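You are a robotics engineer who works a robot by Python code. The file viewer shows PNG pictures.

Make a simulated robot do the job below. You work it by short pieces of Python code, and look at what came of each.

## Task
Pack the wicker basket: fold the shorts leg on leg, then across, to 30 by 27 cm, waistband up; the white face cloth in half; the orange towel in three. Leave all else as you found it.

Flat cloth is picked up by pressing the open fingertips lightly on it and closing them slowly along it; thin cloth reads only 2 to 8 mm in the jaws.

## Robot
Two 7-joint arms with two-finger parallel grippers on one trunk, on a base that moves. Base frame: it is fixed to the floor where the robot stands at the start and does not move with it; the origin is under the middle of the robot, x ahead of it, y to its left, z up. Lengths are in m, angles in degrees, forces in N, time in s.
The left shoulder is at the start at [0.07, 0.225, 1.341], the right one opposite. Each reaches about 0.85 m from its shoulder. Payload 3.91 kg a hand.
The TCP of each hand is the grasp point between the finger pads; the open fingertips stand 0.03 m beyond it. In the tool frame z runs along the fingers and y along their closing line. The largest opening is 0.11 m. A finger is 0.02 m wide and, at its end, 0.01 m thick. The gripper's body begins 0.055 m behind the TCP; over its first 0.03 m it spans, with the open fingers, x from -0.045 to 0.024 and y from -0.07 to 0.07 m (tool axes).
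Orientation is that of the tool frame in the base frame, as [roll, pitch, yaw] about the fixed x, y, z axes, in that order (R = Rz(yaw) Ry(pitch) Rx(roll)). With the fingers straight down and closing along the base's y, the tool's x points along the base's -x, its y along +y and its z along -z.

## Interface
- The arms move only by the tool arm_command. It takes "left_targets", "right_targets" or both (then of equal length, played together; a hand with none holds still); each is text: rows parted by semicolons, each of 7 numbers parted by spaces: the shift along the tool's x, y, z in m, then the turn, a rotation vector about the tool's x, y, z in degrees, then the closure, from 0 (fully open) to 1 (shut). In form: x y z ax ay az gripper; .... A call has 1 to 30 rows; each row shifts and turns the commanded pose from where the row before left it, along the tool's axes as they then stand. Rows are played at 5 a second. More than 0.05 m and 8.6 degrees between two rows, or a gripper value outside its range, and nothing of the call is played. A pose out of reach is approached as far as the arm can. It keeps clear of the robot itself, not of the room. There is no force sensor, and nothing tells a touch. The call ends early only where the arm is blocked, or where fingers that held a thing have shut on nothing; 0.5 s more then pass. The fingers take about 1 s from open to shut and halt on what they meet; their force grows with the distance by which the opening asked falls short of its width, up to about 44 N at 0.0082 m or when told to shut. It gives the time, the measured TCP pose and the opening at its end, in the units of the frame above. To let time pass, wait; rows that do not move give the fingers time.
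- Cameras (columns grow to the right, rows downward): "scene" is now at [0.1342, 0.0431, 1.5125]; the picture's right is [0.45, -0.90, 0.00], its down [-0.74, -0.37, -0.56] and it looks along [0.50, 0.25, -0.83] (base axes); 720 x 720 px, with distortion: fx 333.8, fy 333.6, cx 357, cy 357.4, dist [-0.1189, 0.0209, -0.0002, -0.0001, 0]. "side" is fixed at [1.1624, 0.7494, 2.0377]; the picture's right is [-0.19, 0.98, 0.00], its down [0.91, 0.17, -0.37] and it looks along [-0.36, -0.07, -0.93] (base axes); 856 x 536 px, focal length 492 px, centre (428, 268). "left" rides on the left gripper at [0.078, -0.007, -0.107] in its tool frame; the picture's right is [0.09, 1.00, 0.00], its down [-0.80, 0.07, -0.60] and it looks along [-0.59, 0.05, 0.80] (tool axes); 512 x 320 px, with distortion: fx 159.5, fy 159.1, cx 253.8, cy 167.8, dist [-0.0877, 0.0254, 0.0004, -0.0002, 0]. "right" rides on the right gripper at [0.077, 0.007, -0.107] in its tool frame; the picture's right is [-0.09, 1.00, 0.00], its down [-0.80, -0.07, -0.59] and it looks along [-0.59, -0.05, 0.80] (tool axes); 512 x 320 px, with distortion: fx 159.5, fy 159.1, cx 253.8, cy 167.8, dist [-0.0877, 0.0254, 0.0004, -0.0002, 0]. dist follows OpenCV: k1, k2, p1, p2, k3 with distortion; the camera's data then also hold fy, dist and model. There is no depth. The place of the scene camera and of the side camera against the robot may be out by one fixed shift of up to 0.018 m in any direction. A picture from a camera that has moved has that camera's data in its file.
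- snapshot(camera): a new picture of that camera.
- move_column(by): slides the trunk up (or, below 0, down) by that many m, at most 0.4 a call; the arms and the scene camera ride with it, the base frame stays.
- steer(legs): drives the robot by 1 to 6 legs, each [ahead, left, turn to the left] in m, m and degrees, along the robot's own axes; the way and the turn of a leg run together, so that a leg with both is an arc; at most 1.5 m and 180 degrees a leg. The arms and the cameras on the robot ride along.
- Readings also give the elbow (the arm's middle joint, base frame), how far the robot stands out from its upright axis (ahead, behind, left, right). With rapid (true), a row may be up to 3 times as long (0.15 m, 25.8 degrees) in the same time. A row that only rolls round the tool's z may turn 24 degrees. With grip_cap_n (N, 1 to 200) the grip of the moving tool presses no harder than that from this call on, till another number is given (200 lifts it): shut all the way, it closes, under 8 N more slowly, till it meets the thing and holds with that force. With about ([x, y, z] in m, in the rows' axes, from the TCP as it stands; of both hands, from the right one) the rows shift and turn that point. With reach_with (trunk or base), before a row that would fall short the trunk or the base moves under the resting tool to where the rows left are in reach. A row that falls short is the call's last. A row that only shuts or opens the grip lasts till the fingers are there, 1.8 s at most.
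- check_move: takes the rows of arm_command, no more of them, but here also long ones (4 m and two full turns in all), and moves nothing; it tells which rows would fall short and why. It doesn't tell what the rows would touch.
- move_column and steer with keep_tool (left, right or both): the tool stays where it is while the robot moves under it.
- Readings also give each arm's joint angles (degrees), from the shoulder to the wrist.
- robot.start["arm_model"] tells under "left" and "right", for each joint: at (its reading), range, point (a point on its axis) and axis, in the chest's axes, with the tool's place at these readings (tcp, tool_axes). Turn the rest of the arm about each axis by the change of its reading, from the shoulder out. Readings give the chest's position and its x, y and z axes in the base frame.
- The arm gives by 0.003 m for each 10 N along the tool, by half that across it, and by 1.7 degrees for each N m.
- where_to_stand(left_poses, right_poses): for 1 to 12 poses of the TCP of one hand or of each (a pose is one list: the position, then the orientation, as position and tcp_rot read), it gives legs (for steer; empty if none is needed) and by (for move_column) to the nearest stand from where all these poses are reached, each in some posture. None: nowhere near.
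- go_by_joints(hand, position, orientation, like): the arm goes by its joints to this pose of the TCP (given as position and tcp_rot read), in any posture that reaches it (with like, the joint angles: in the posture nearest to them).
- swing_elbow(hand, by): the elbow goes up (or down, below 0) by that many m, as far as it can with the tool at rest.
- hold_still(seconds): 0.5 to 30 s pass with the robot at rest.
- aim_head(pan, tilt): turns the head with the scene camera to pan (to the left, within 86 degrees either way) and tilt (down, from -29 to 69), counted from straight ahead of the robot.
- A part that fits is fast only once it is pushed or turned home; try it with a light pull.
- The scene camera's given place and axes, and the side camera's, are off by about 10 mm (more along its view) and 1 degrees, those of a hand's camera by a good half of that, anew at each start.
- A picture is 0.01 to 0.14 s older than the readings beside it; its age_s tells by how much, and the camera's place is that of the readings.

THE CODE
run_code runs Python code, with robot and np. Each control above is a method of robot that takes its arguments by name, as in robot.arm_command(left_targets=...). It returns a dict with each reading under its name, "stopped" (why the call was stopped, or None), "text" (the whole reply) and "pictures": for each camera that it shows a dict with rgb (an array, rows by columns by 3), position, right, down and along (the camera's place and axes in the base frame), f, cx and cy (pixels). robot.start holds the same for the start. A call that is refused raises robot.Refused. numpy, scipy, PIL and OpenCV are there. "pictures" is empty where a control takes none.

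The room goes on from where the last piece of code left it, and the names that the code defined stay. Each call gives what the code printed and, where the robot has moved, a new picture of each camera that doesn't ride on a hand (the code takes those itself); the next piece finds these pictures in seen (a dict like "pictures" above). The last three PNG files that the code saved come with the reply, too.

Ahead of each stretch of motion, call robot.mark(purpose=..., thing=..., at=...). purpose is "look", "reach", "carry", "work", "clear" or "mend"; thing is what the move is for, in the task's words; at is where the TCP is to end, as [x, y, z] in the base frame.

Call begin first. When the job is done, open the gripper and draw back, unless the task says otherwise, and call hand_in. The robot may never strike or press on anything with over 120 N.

Request:
begin()

```text
The code runs in /workdir/runs/start0.
t: 0.0
left_position: [0.2669, 0.3546, 0.9825]
left_tcp_rot: [-179.9, -0.1, -180.0]
left_grip_width: 0.11
left_joint angles: [-9.1, 107.6, -24.7, 134.9, -53.2, -9.8, 129.2]
left_elbow: [0.101, 0.514, 1.42]
right_position: [0.3741, 0.0311, 0.9841]
right_tcp_rot: [-179.9, -0.1, 179.9]
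right_grip_width: 0.11
right_joint angles: [6.4, -3.7, -41.3, 106.9, 3.7, -114.2, 38.1]
right_elbow: [0.118, -0.192, 1.046]
trunk travel left (down, up): [-0.836, 0.104]
robot x, y, heading: [0.0026, 0.0022, 0.2]
stands out: [0.43, 0.26, 0.59, 0.28]
chest position: [0.0033, 0.0027, 1.3407]
chest axes: [[1.0, 0.0, -0.0024], [0.0, 1.0, -0.002], [0.0024, 0.002, 1.0]]
head pan, tilt: [26.4, 55.8]
at 0 s; pictures: scene, side
```

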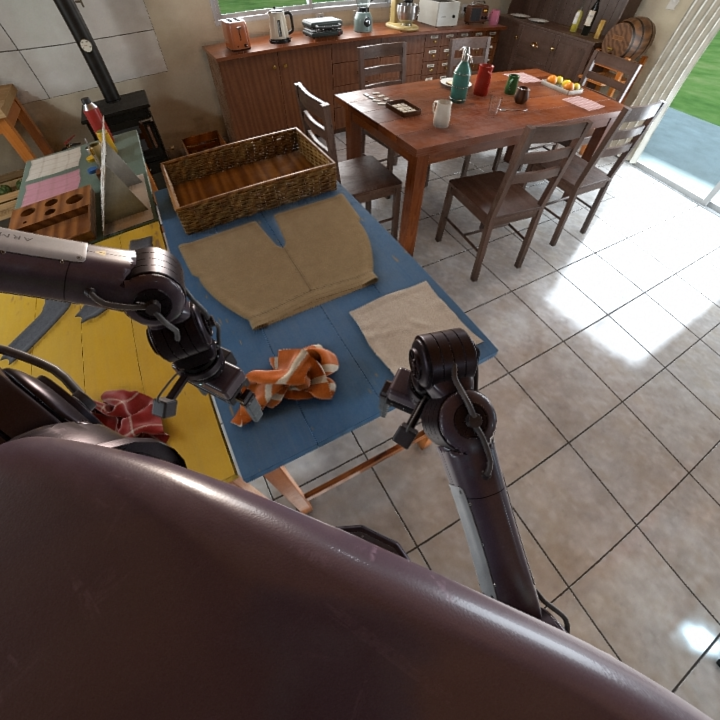

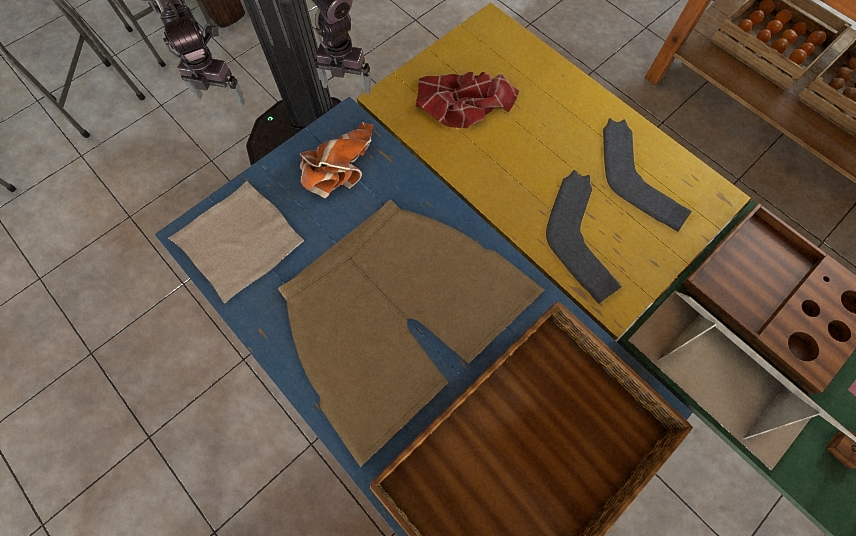

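```python
import numpy as np, cv2
from PIL import Image
s=robot.start
print(s.keys())
for k,v in s.items():
    if k not in('pictures','text'): print(k,v)
for k,p in s['pictures'].items():
    print(k,{a:b for a,b in p.items() if a!='rgb'},p['rgb'].shape)
Image.fromarray(s['pictures']['side']['rgb']).resize((1712,1072),Image.LANCZOS).save('side.png')
Image.fromarray(s['pictures']['scene']['rgb'][80:540,120:540]).resize((1260,1380),Image.LANCZOS).save('scene.png')
```

```text
dict_keys(['stopped', 'text', 't', 'left_position', 'left_tcp_rot', 'left_grip_width', 'left_joint angles', 'left_elbow', 'right_position', 'right_tcp_rot', 'right_grip_width', 'right_joint angles', 'right_elbow', 'trunk travel left (down, up)', 'robot x, y, heading', 'stands out', 'chest position', 'chest axes', 'head pan, tilt', 'pictures', 'arm_model'])
stopped None
t 0.0
left_position [0.2669, 0.3546, 0.9825]
left_tcp_rot [-179.9, -0.1, -180.0]
left_grip_width 0.11
left_joint angles [-9.1, 107.6, -24.7, 134.9, -53.2, -9.8, 129.2]
left_elbow [0.101, 0.514, 1.42]
right_position [0.3741, 0.0311, 0.9841]
right_tcp_rot [-179.9, -0.1, 179.9]
right_grip_width 0.11
right_joint angles [6.4, -3.7, -41.3, 106.9, 3.7, -114.2, 38.1]
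right_elbow [0.118, -0.192, 1.046]
trunk travel left (down, up) [-0.836, 0.104]
robot x, y, heading [0.0026, 0.0022, 0.2]
stands out [0.43, 0.26, 0.59, 0.28]
chest position [0.0033, 0.0027, 1.3407]
chest axes [[1.0, 0.0, -0.0024], [0.0, 1.0, -0.002], [0.0024, 0.002, 1.0]]
head pan, tilt [26.4, 55.8]
arm_model {'left': {'at': [-9.11, 107.58, -24.66, 134.95, -53.17, -9.76, 129.18], 'range': [[-66.0, 170.0], [-23.0, 147.0], [-147.0, 147.0], [2.0, 144.0], [-84.0, 84.0], [-115.0, 115.0], [-172.0, 172.0]], 'point': [[0.0667, 0.1523, 0.0007], [0.0667, 0.2223, 0.0008], [0.071, 0.308, 0.0278], [0.0976, 0.5107, 0.0802], [0.2691, 0.3598, -0.0913], [0.2614, 0.3501, -0.1653], [0.2616, 0.3503, -0.2203]], 'axis': [[0.0, -1.0, -0.002], [0.9878, 0.0003, -0.156], [-0.0471, -0.9527, -0.3003], [-0.5472, 0.2762, -0.7901], [-0.6237, -0.764, 0.1649], [-0.7748, 0.6322, -0.0011], [-0.0037, -0.0028, 1.0]], 'slides': [False, False, False, False, False, False, False], 'tcp': [0.2621, 0.3507, -0.3553], 'tool_axes': [[-1.0, 0.0005, -0.0037], [0.0005, 1.0, 0.0028], [0.0037, 0.0028, -1.0]]}, 'right': {'at': [6.44, -3.71, -41.29, 106.91, 3.67, -114.22, 38.12], 'range': [[-66.0, 170.0], [-23.0, 147.0], [-147.0, 147.0], [2.0, 144.0], [-84.0, 84.0], [-115.0, 115.0], [-172.0, 172.0]], 'point': [[0.0667, -0.1577, 0.0], [0.0667, -0.2277, -0.0001], [0.077, -0.2217, -0.0893], [0.1159, -0.1945, -0.2949], [0.3151, -0.0154, -0.1955], [0.3689, 0.0267, -0.1645], [0.369, 0.0268, -0.2195]], 'axis': [[0.0, -1.0, -0.002], [-0.9934, 0.0002, -0.1146], [0.1144, 0.0668, -0.9912], [0.6611, -0.7498, 0.0258], [0.3251, 0.2553, -0.9106], [0.6165, -0.7874, -0.0007], [0.0022, 0.0027, -1.0]], 'slides': [False, False, False, False, False, False, False], 'tcp': [0.3693, 0.0272, -0.3545], 'tool_axes': [[-1.0, 0.001, -0.0022], [0.001,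 1.0, 0.0027], [0.0022, 0.0027, -1.0]]}}
scene {'position': array([0.1342, 0.0431, 1.5125]), 'right': array([ 4.451e-01, -8.955e-01,  7.000e-04]), 'down': array([-0.7422, -0.3693, -0.5592]), 'along': array([ 0.501 ,  0.2483, -0.829 ]), 'f': 333.8, 'cx': 357.0, 'cy': 357.4, 'fy': 333.6, 'dist': array([-1.189e-01,  2.090e-02, -2.000e-04, -1.000e-04,  0.000e+00]), 'model': 'radial', 'age_s': 0.05} (720, 720, 3)
right {'position': array([0.2971, 0.0372, 1.0906]), 'right': array([ 0.0894,  0.996 , -0.0035]), 'down': array([ 0.8027, -0.07  ,  0.5924]), 'along': array([ 0.5897, -0.0557, -0.8057]), 'f': 159.5, 'cx': 253.8, 'cy': 167.8, 'fy': 159.1, 'dist': array([-0.0877,  0.0254,  0.0004, -0.0002,  0.    ]), 'model': 'radial', 'age_s': 0.05} (320, 512, 3)
left {'position': array([0.1888, 0.3483, 1.0899]), 'right': array([-0.0872,  0.9962, -0.0028]), 'down': array([0.8019, 0.0718, 0.5932]), 'along': array([ 0.5911,  0.0494, -0.805 ]), 'f': 159.5, 'cx': 253.8, 'cy': 167.8, 'fy': 159.1, 'dist': array([-0.0877,  0.0254,  0.0004, -0.0002,  0.    ]), 'model': 'radial', 'age_s': 0.033} (320, 512, 3)
side {'position': array([1.1624, 0.7494, 2.0377]), 'right': array([-0.1877,  0.9822,  0.    ]), 'down': array([ 0.9124,  0.1744, -0.3704]), 'along': array([-0.3638, -0.0695, -0.9289]), 'f': 492.0, 'cx': 428.0, 'cy': 268.0, 'age_s': 0.037} (536, 856, 3)
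at 0 s; pictures: side.png, scene.png
```

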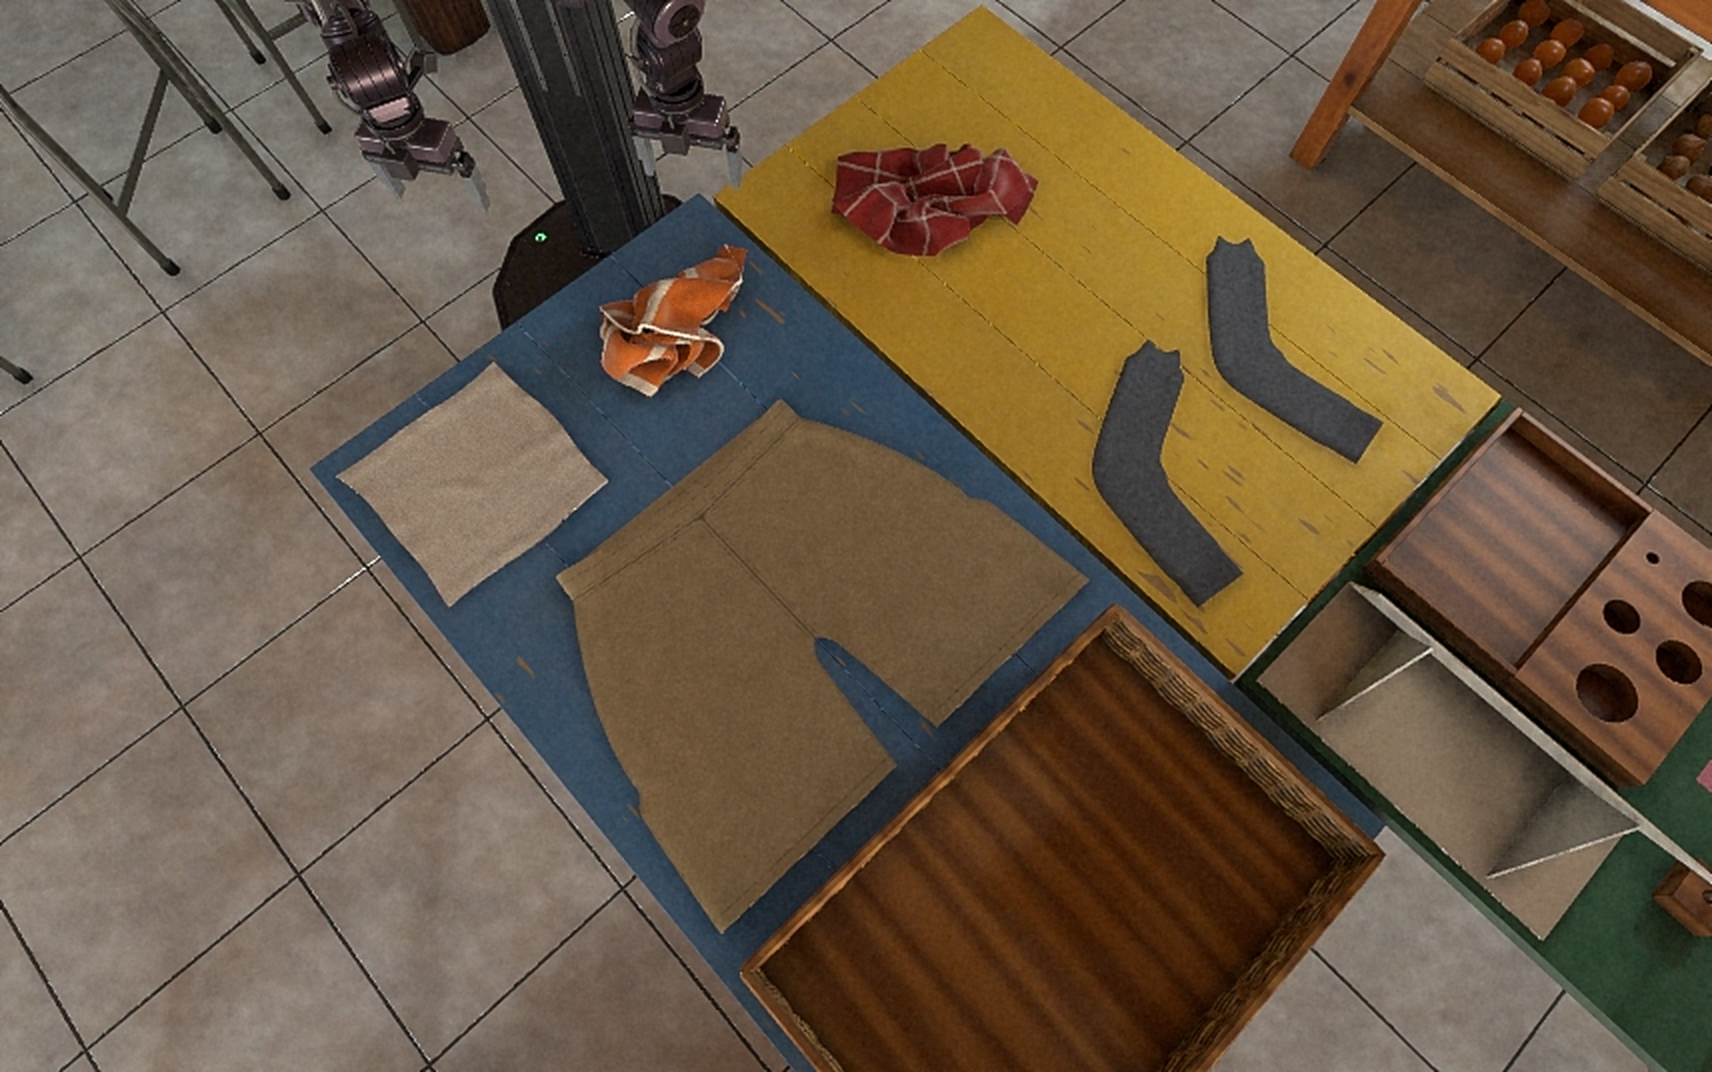

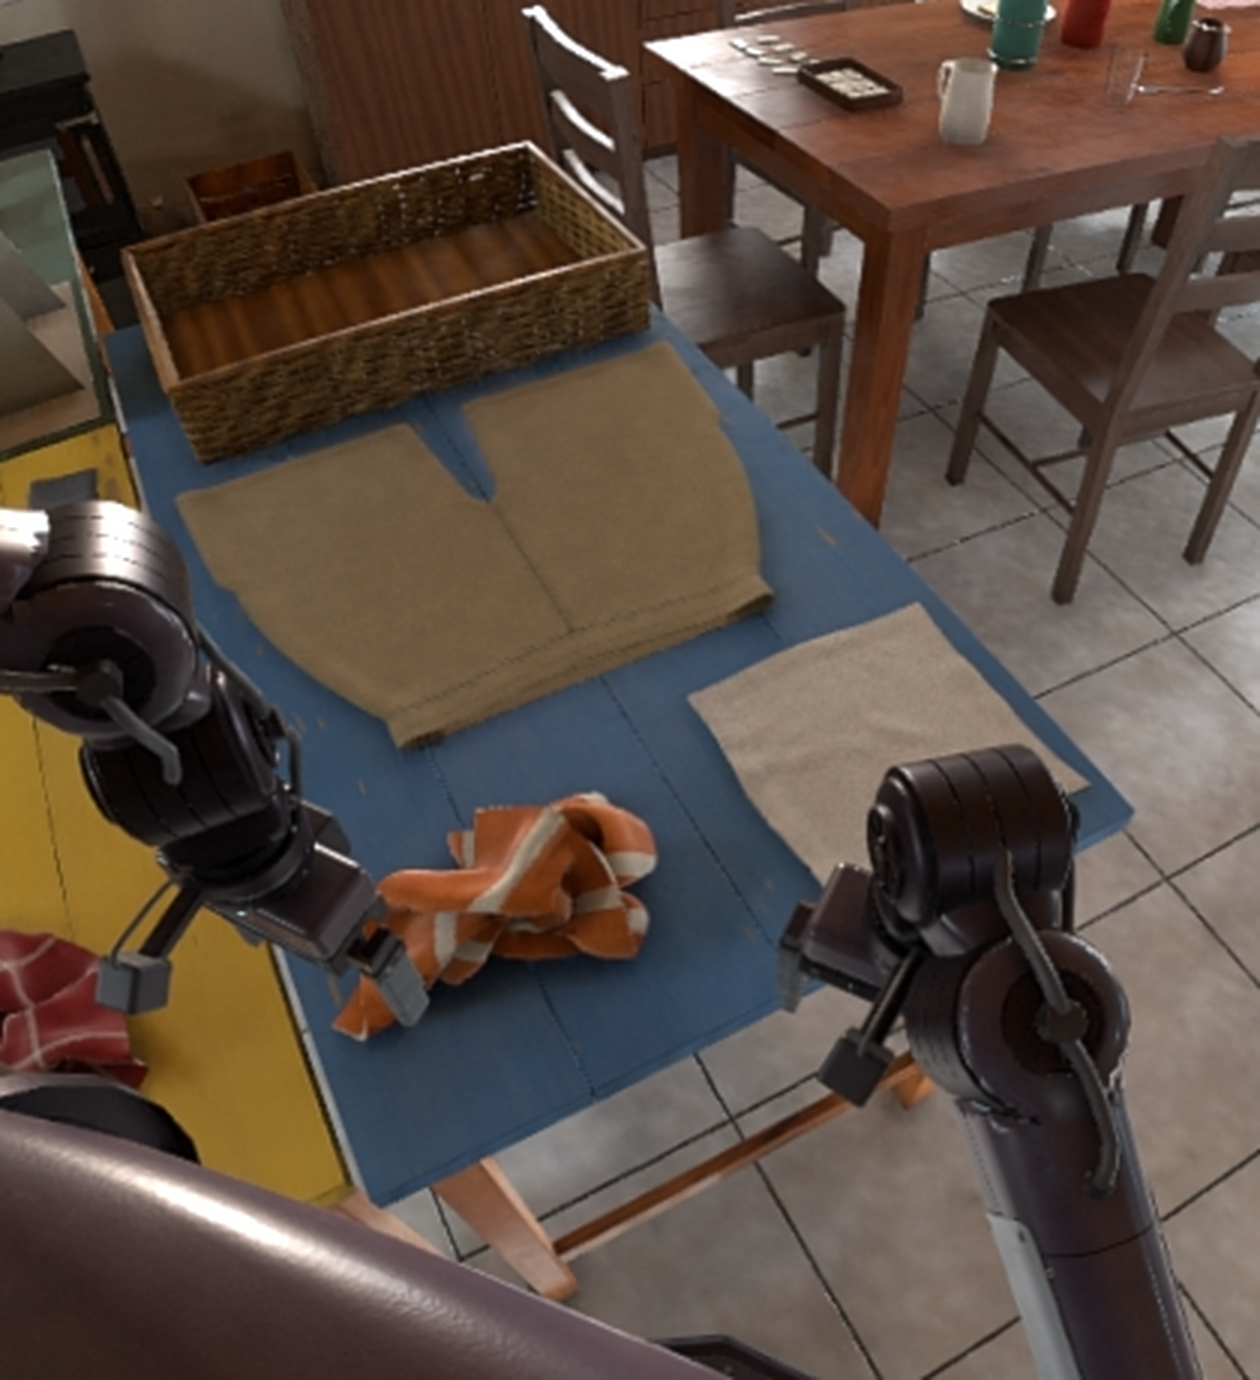

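```python
from scipy.spatial.transform import Rotation as Rot
def ray(p,uv):
    fx=p['f'];fy=p.get('fy',fx)
    K=np.array([[fx,0,p['cx']],[0,fy,p['cy']],[0,0,1.]])
    d=np.array(p.get('dist',np.zeros(5)),float)
    xy=cv2.undistortPointsIter(np.array([[uv]],float),K,d,None,None,(3,100,1e-10))[0,0]
    v=xy[0]*np.array(p['right'])+xy[1]*np.array(p['down'])+np.array(p['along'])
    return np.array(p['position'],float),v/np.linalg.norm(v)
def proj(p,P):
    P=np.atleast_2d(np.array(P,float))-p['position']
    c=np.stack([P@p['right'],P@p['down'],P@p['along']],1)
    x=c[:,0]/c[:,2];y=c[:,1]/c[:,2]
    k1,k2,p1,p2,k3=p.get('dist',np.zeros(5))
    r2=x*x+y*y
    f=1+k1*r2+k2*r2*r2+k3*r2**3
    xd=x*f+2*p1*x*y+p2*(r2+2*x*x); yd=y*f+p1*(r2+2*y*y)+2*p2*x*y
    return np.stack([xd*p['f']+p['cx'],yd*p.get('fy',p['f'])+p['cy']],1)
def onz(p,uv,z):
    o,v=ray(p,uv); return o+v*(z-o[2])/v[2]
def tri(*obs):
    A=np.zeros((3,3));b=np.zeros(3);R=[]
    for p,uv in obs:
        o,v=ray(p,uv);M=np.eye(3)-np.outer(v,v);A+=M;b+=M@o;R.append((o,M))
    X=np.linalg.solve(A,b)
    return X,[float(np.linalg.norm(M@(X-o))) for o,M in R]
np.set_printoptions(precision=4,suppress=True)
P0=s['pictures']
sd=lambda u,v:(P0['side'],((u+.5)/2-.5,(v+.5)/2-.5))
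sc=lambda u,v:(P0['scene'],((u+.5)/3-.5+120,(v+.5)/3-.5+80))
pts={'tblNR':(sd(311,468),sc(1133,808)),'tblNL':(sd(699,194),sc(370,1200)),
'fcFR':(sd(450,606),sc(919,603)),'fcFL':(sd(607,482),sc(688,696)),'fcNR':(sd(337,477),sc(1090,787)),
'wR':(sd(557,577),sc(773,598)),'wL':(sd(781,400),sc(402,748)),'hRo':(sd(723,932),sc(666,341)),'hRi':(sd(896,765),sc(462,406)),
'hLi':(sd(937,727),sc(410,425)),'hLo':(sd(1089,579),sc(177,497)),'crotch':(sd(817,638),sc(487,500)),
'bNL':(sd(1114,605),sc(168,388)),'bNR':(sd(741,973),sc(646,250)),'bFL':(sd(1385,853),sc(123,250))}
for k,v in pts.items():
    X,e=tri(*v);print(k,X,np.round(e,4))
Image.fromarray(np.vstack([P0['left']['rgb'],P0['right']['rgb']])).resize((1024,1280),Image.LANCZOS).save('hands.png')
```

```text
tblNR [ 0.7309 -0.071   0.8379] [0.0101 0.0101]
tblNL [0.1778 0.318  0.8316] [0.0031 0.0031]
fcFR [0.8805 0.1775 0.8389] [0.0093 0.0093]
fcFL [0.6724 0.3236 0.8364] [0.0096 0.0096]
fcNR [ 0.7365 -0.0318  0.8374] [0.0103 0.0103]
wR [0.817  0.3034 0.8446] [0.0115 0.0115]
wL [0.506  0.5227 0.8364] [0.0066 0.0066]
hRo [1.1863 0.6146 0.848 ] [0.0138 0.0138]
hRi [0.9653 0.7723 0.8378] [0.0135 0.0135]
hLi [0.9109 0.8121 0.8335] [0.0117 0.0117]
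hLo [0.6859 0.9727 0.8371] [0.01 0.01]
crotch [0.8292 0.6455 0.8358] [0.0117 0.0117]
bNL [0.7476 0.99   0.9333] [0.0132 0.0132]
bNR [1.2174 0.6543 0.9434] [0.0147 0.0147]
bFL [0.9706 1.3032 0.9357] [0.0161 0.0161]
at 0 s; pictures: hands.png
```

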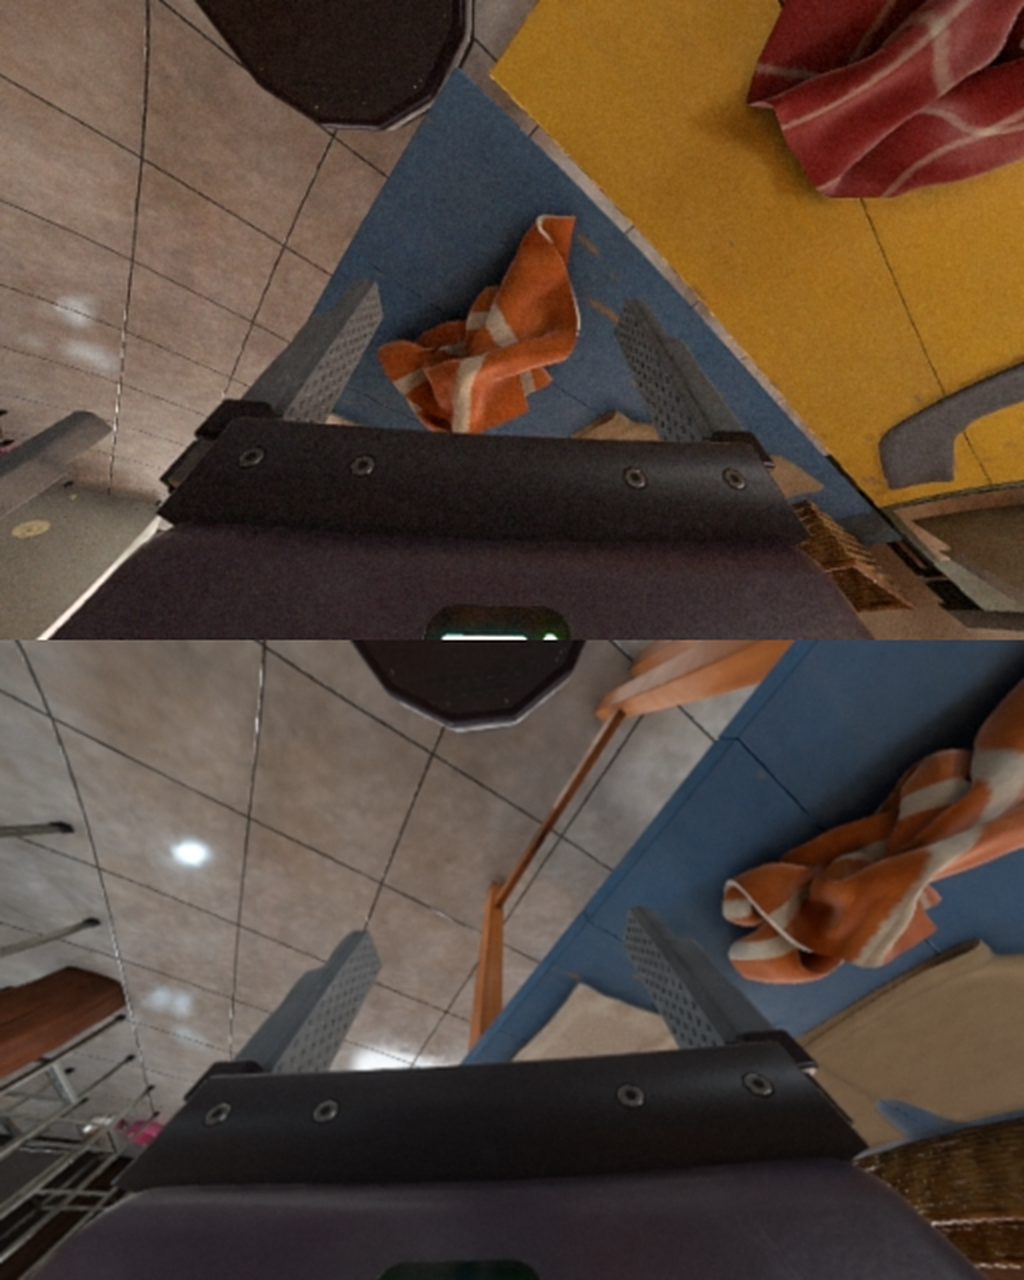

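```python
O=np.array([0.178,0.318]);th=np.radians(-35.1)
U=np.array([np.cos(th),np.sin(th)]);V=np.array([-np.sin(th),np.cos(th)])
def T2B(u,v,z): return np.array([*(O+u*U+v*V),z])
def B2T(P): d=np.array(P)[:2]-O; return np.array([d@U,d@V,P[2]])
def ortho(p,z,u0,u1,v0,v1,res=1000,grid=0.1):
    us=np.arange(u0,u1,1/res);vs=np.arange(v1,v0,-1/res)
    uu,vv=np.meshgrid(us,vs)
    P=np.stack([O[0]+uu*U[0]+vv*V[0],O[1]+uu*U[1]+vv*V[1],np.full_like(uu,z)],-1).reshape(-1,3)
    q=proj(p,P)
    D=P-p['position'];dep=D@p['along'];bad=dep/np.linalg.norm(D,axis=1)<0.42
    q[bad]=-10
    q=q.reshape(*uu.shape,2).astype(np.float32)
    im=cv2.remap(p['rgb'],q[...,0],q[...,1],cv2.INTER_CUBIC)
    if grid:
        ov=im.copy()
        for g in np.arange(np.ceil(u0/grid-1e-6)*grid,u1,grid):
            x=int(round((g-u0)*res));cv2.line(ov,(x,0),(x,im.shape[0]),(255,255,255),1)
        for g in np.arange(np.ceil(v0/grid-1e-6)*grid,v1,grid):
            y=int(round((v1-g)*res));cv2.line(ov,(0,y),(im.shape[1],y),(255,255,255),1)
        im=cv2.addWeighted(im,.75,ov,.25,0)
        for g in np.arange(np.ceil(u0/grid-1e-6)*grid,u1,grid):
            x=int(round((g-u0)*res));cv2.putText(im,'%.2f'%g,(x+2,12),0,.4,(0,255,255),1)
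        for g in np.arange(np.ceil(v0/grid-1e-6)*grid,v1,grid):
            y=int(round((v1-g)*res));cv2.putText(im,'%.2f'%g,(2,y-2),0,.4,(0,255,255),1)
    return im
def save(im,n): Image.fromarray(im).save(n)
save(np.hstack([ortho(P0['side'],.835,-.1,.8,-.1,1.35),ortho(P0['scene'],.835,-.1,.8,-.1,1.35)]),'o.png')
save(np.hstack([ortho(P0['side'],0,-1,2.5,-1.2,2.3,250,.5),ortho(P0['scene'],0,-1,2.5,-1.2,2.3,250,.5)]),'f.png')
print(B2T([0,0,0]))
for k,v in pts.items():
    X,e=tri(*v);print(k,B2T(X))
```

```text
[ 0.0372 -0.3625  0.    ]
tblNR [ 0.6761 -0.0004  0.8379]
tblNL [-0.0002 -0.0001  0.8316]
fcFR [0.6556 0.289  0.8389]
fcFL [0.4013 0.2889 0.8364]
fcNR [0.6581 0.0349 0.8374]
wR [0.5312 0.3555 0.8446]
wL [0.1506 0.356  0.8364]
hRo [0.6543 0.8225 0.848 ]
hRi [0.3829 0.8244 0.8378]
hLi [0.3155 0.8257 0.8335]
hLo [0.0391 0.8277 0.8371]
crotch [0.3445 0.6424 0.8358]
bNL [0.0796 0.8773 0.9333]
bNR [0.657  0.8728 0.9434]
bFL [0.0819 1.2618 0.9357]
at 0 s; pictures: o.png, f.png
```

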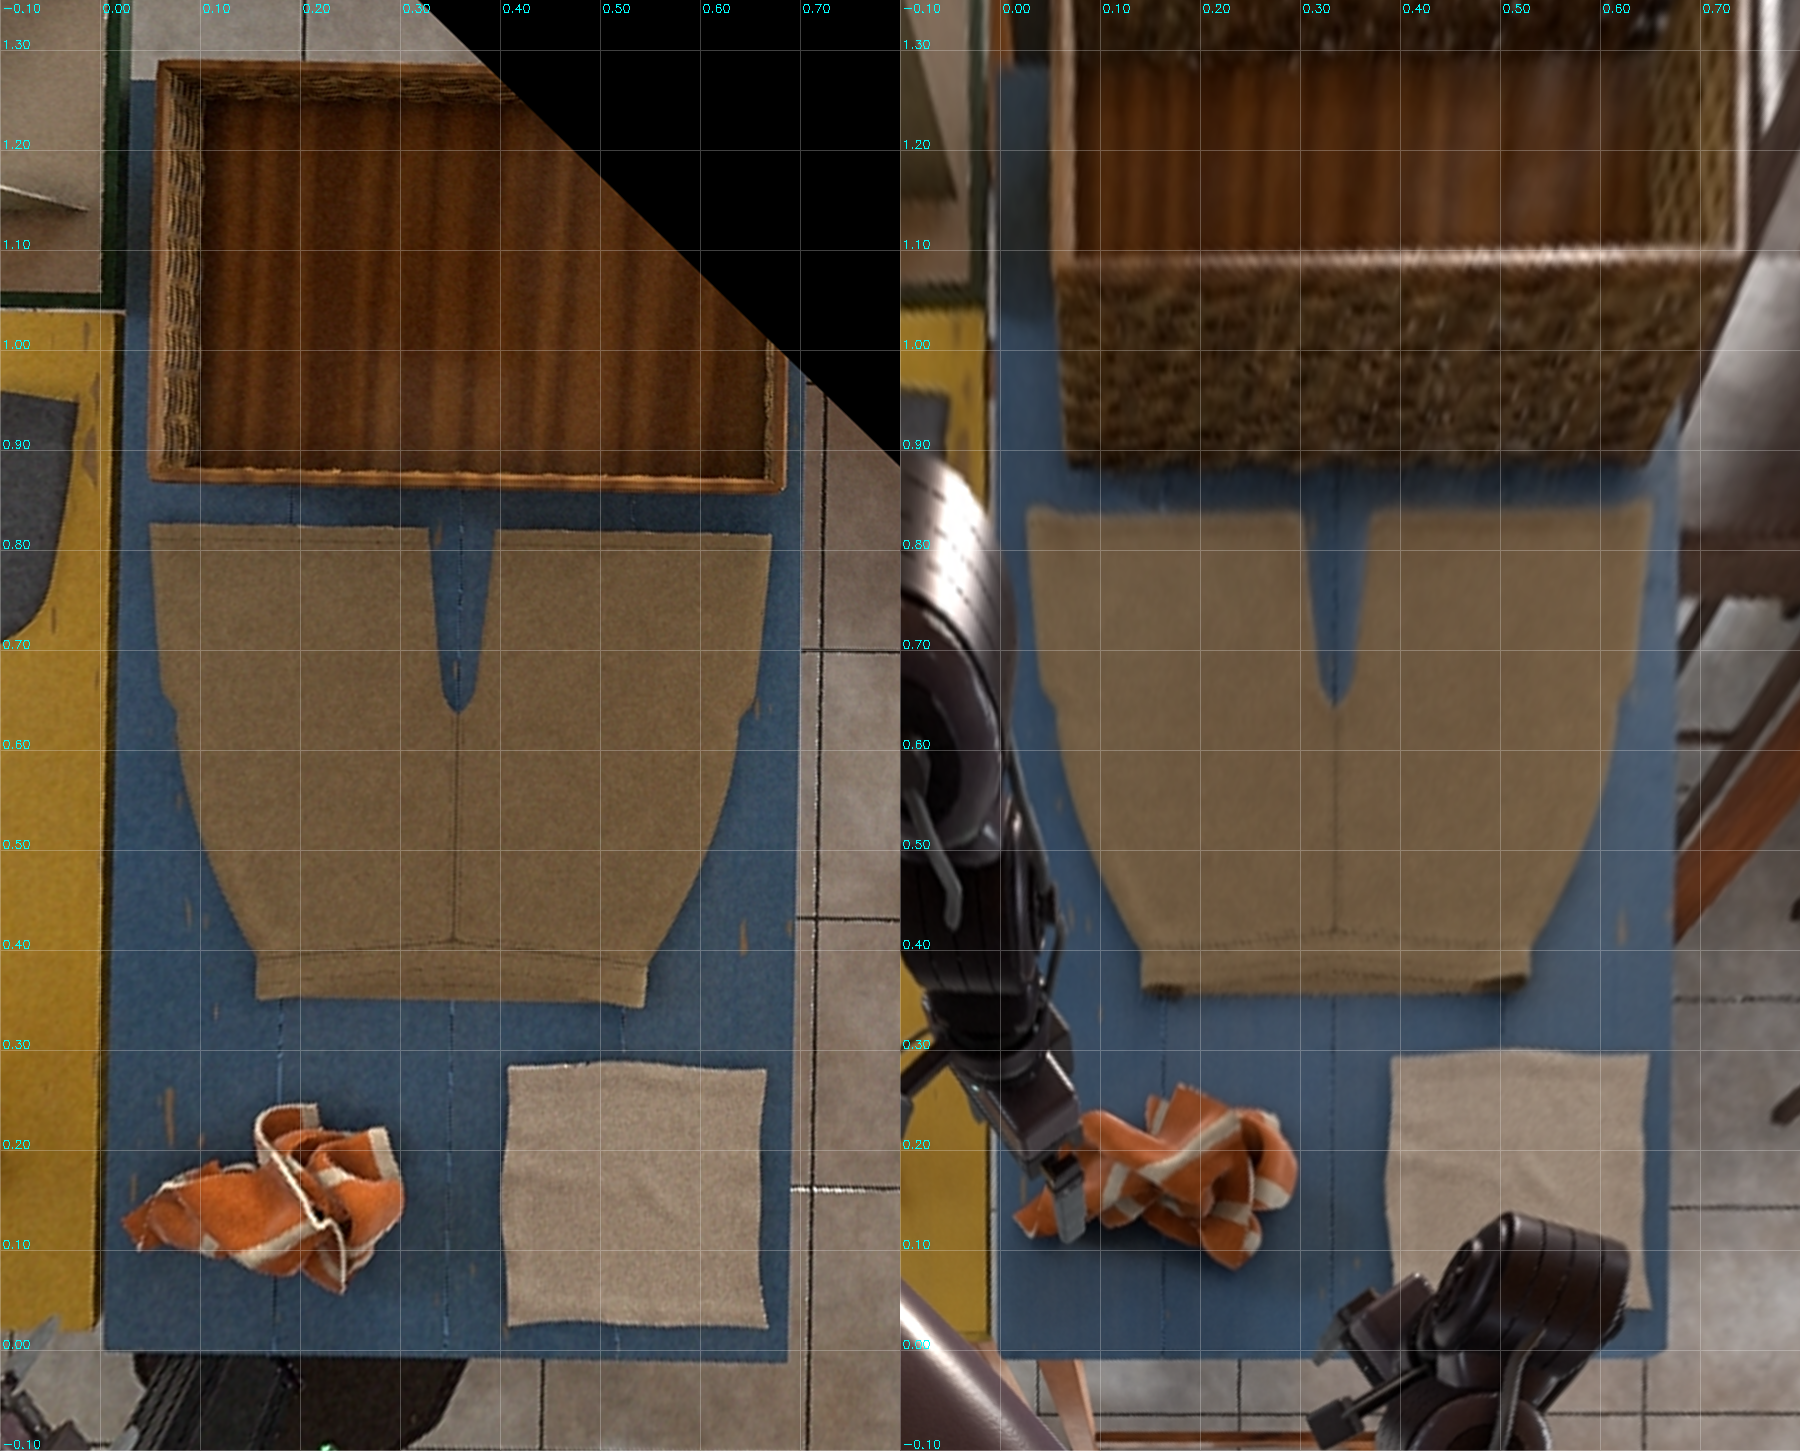

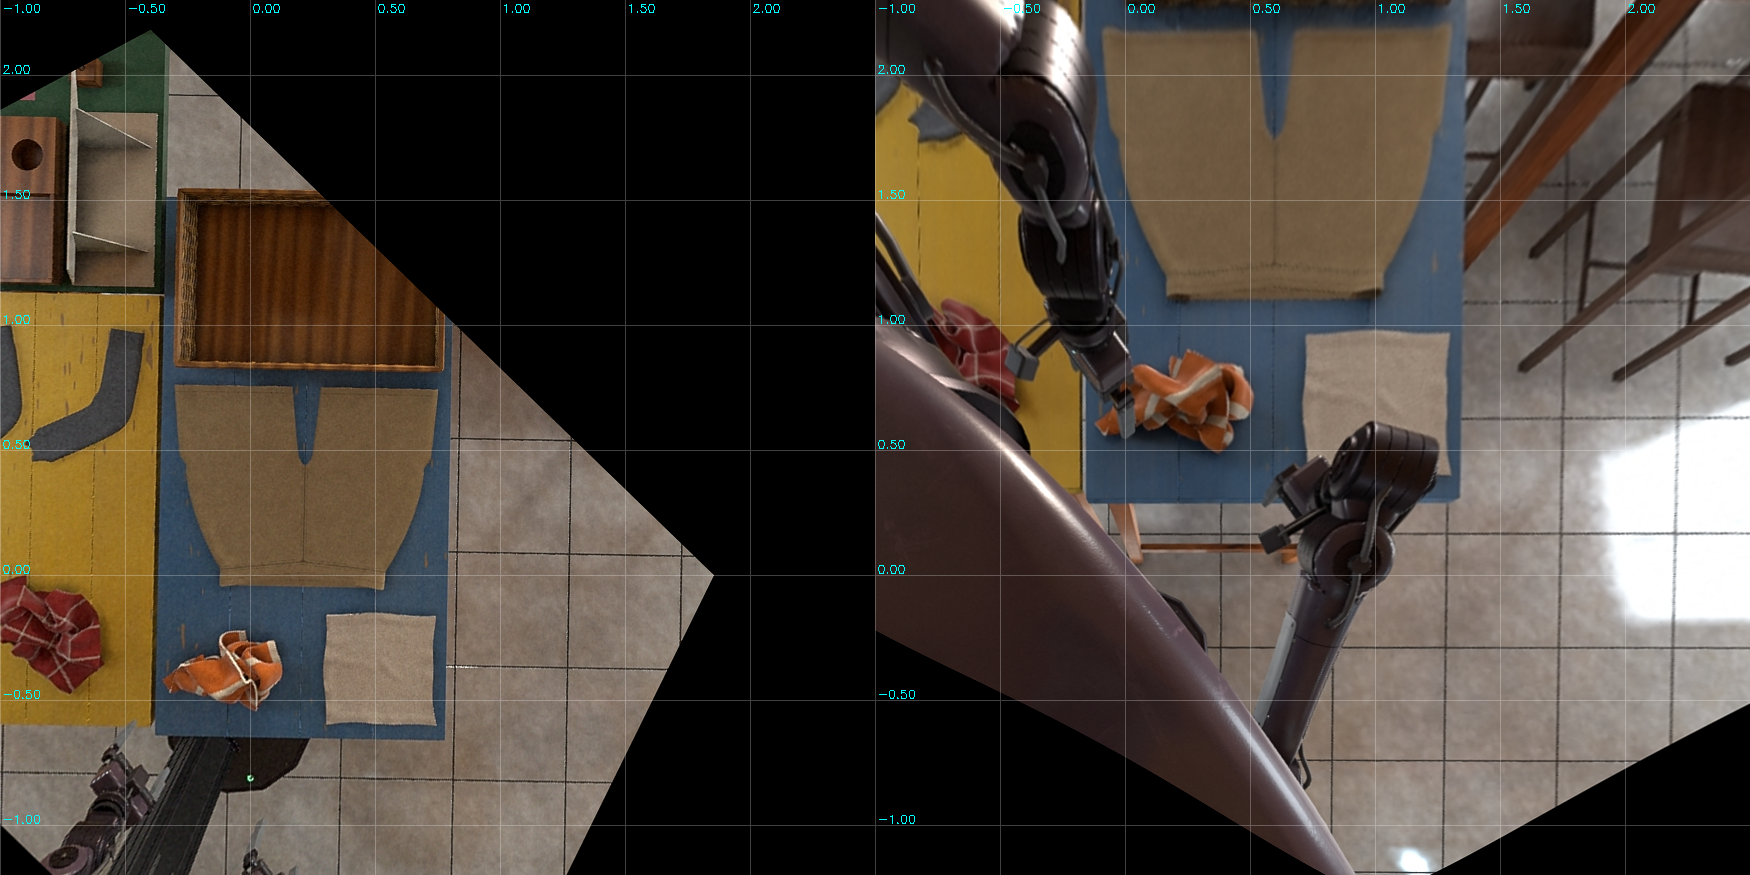

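```python
ps=P0['side'];pc=P0['scene']
k=5
im=np.array(Image.fromarray(ps['rgb'][0:180,200:400]).resize((200*k,180*k),Image.LANCZOS))
im=np.clip(255*(im/255.)**0.6,0,255).astype(np.uint8)
def pl(P,c):
    q=((proj(ps,P)-[200,0]+.5)*k).astype(np.int32);cv2.polylines(im,[q],False,c,1)
a=np.linspace(0,2*np.pi,40)
for z in (0.05,0.2): pl(np.c_[.26*np.cos(a),.26*np.sin(a),z+0*a],(0,255,0))
pl([[0,0,0],[0,0,1.3]],(255,0,0))
for z in (.2,.5,.8): pl([[.1,.1,z],[.1,-.1,z],[-.1,-.1,z],[-.1,.1,z],[.1,.1,z]],(255,255,0))
save(im,'a.png')
save(np.array(Image.fromarray(pc['rgb'][20:300,260:680]).resize((1680,1120),Image.LANCZOS)),'b.png')
for n,uv,z in [('dleg',(407,255),0),('dcorner',(418,150),.76),('dcorner2',(335,94),.76),('chairleg',(474,280),0),('chairleg2',(438,240),0),('hchairleg',(393,237),0),('hchairtop',(329,103),.98),('hchairtop2',(298,83),.98),('chairtop',(528,127),.98)]:
    print(n,B2T(onz(pc,uv,z)))
```

```text
dleg [1.3315 1.2412 0.    ]
dcorner [1.2523 1.1756 0.76  ]
dcorner2 [1.2822 2.2073 0.76  ]
chairleg [1.5898 0.8215 0.    ]
chairleg2 [1.6338 1.2805 0.    ]
hchairleg [1.3555 1.4633 0.    ]
hchairtop [0.8587 1.3792 0.98  ]
hchairtop2 [0.8601 1.7702 0.98  ]
chairtop [1.5183 0.7705 0.98  ]
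at 0 s; pictures: a.png, b.png
```

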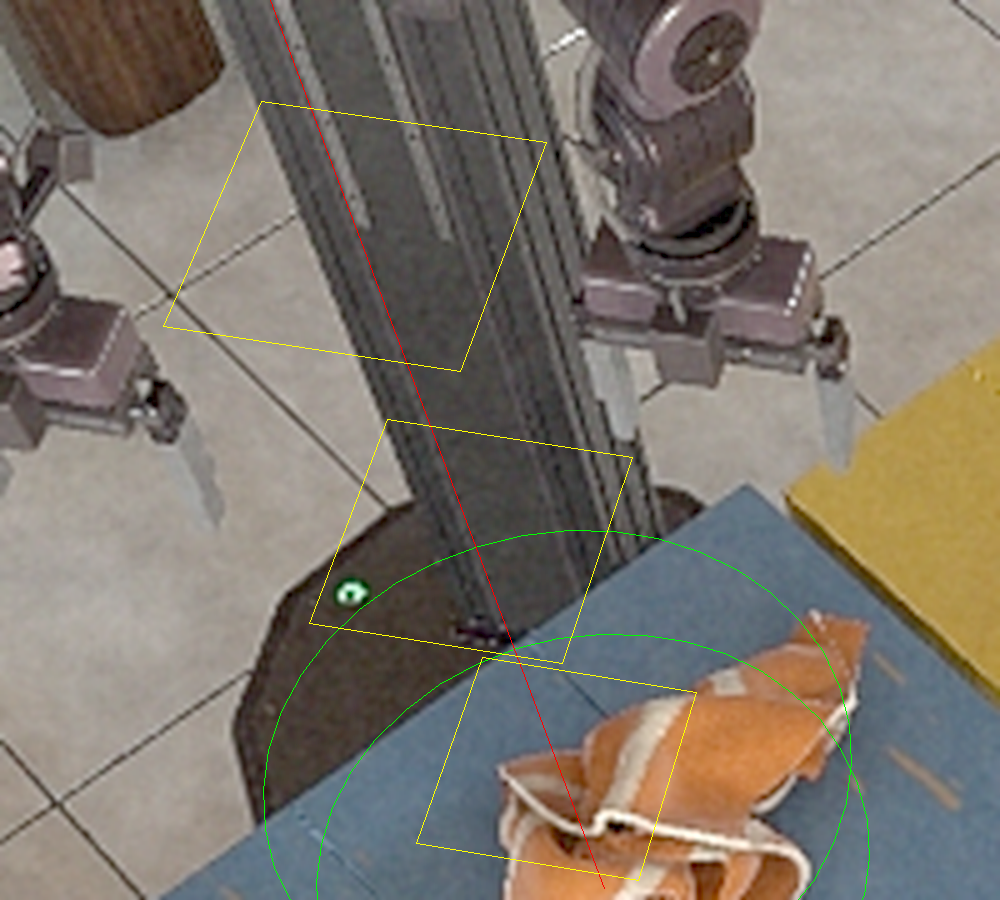

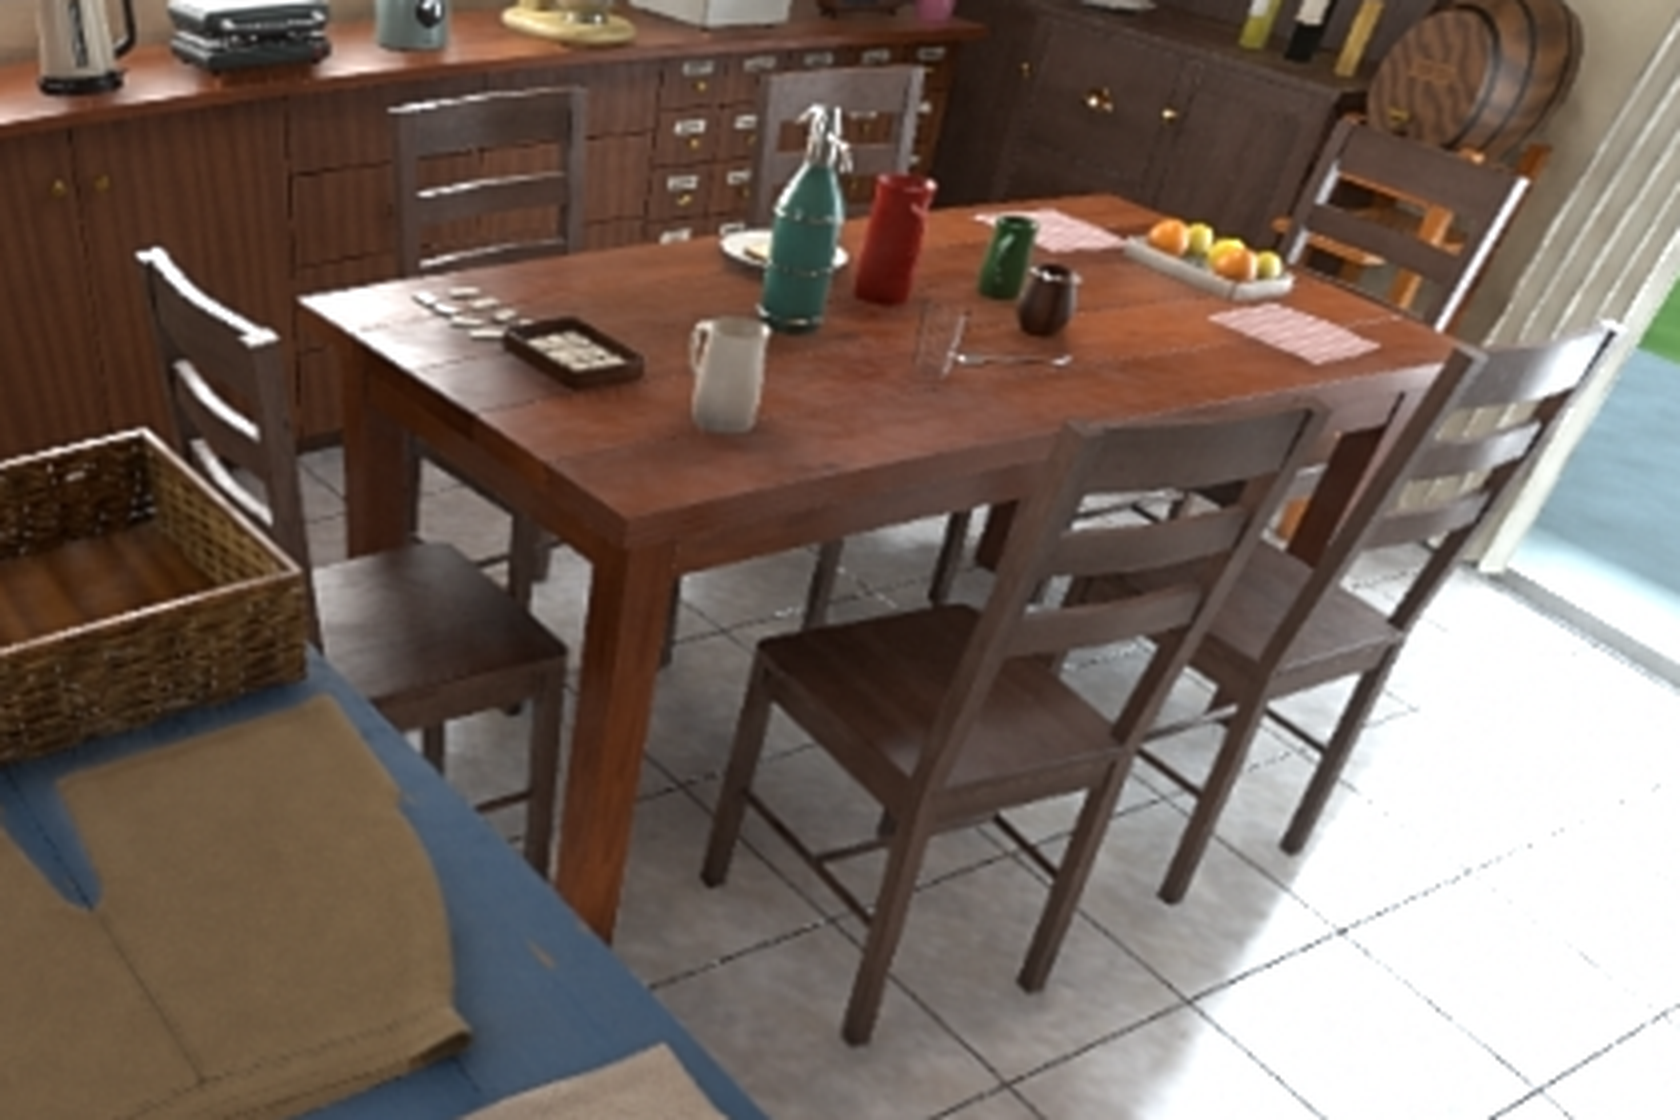

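```python
pr=P0['right'];pL=P0['left']
def onu(p,uv,u):
    o,v=ray(p,uv);t=(u-(o[:2]-O)@U)/(v[:2]@U);return o+v*t
print(B2T(onz(pr,(248,124),0.0)),B2T(onz(pr,(303,36),0.0)))
for uv in [(248,124),(246,160),(243,200)]: print([B2T(onu(pr,uv,u)) for u in (.62,.66)])
for uv in [(303,36),(340,15),(370,5)]: print([B2T(onu(pr,uv,u)) for u in (.02,.06)])
for uv in [(306,510),(290,490),(274,472)]: print([B2T(onu(pc,uv,u)) for u in (.02,.06)])
a=np.array(Image.fromarray(pr['rgb'][0:230,200:430]).resize((920,920),Image.LANCZOS))
b=np.array(Image.fromarray(pc['rgb'][380:560,230:460]).resize((1175,920),Image.LANCZOS))
save(np.hstack([a,b]),'a.png')
```

```text
[0.6407 0.0071 0.    ] [0.0432 0.0207 0.    ]
[array([ 0.62  , -0.002 ,  0.0592]), array([ 0.66  ,  0.0156, -0.055 ])]
[array([0.62  , 0.0042, 0.4935]), array([0.66  , 0.0225, 0.4274])]
[array([0.62  , 0.0045, 0.7321]), array([0.66  , 0.0229, 0.6924])]
[array([ 0.02  ,  0.0403, -0.1172]), array([0.06  , 0.0065, 0.0851])]
[array([0.02  , 0.0199, 0.412 ]), array([ 0.06  , -0.0104,  0.5257])]
[array([0.02  , 0.0324, 0.5542]), array([ 0.06 , -0.   ,  0.644])]
[array([ 0.02  ,  0.1503, -0.4484]), array([ 0.06  , -0.0064,  0.3188])]
[array([0.02  , 0.1513, 0.0616]), array([ 0.06  , -0.0058,  0.6293])]
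[array([0.02  , 0.1336, 0.4085]), array([ 0.06  , -0.0165,  0.8405])]
at 0 s; pictures: none, as the robot has not moved
```

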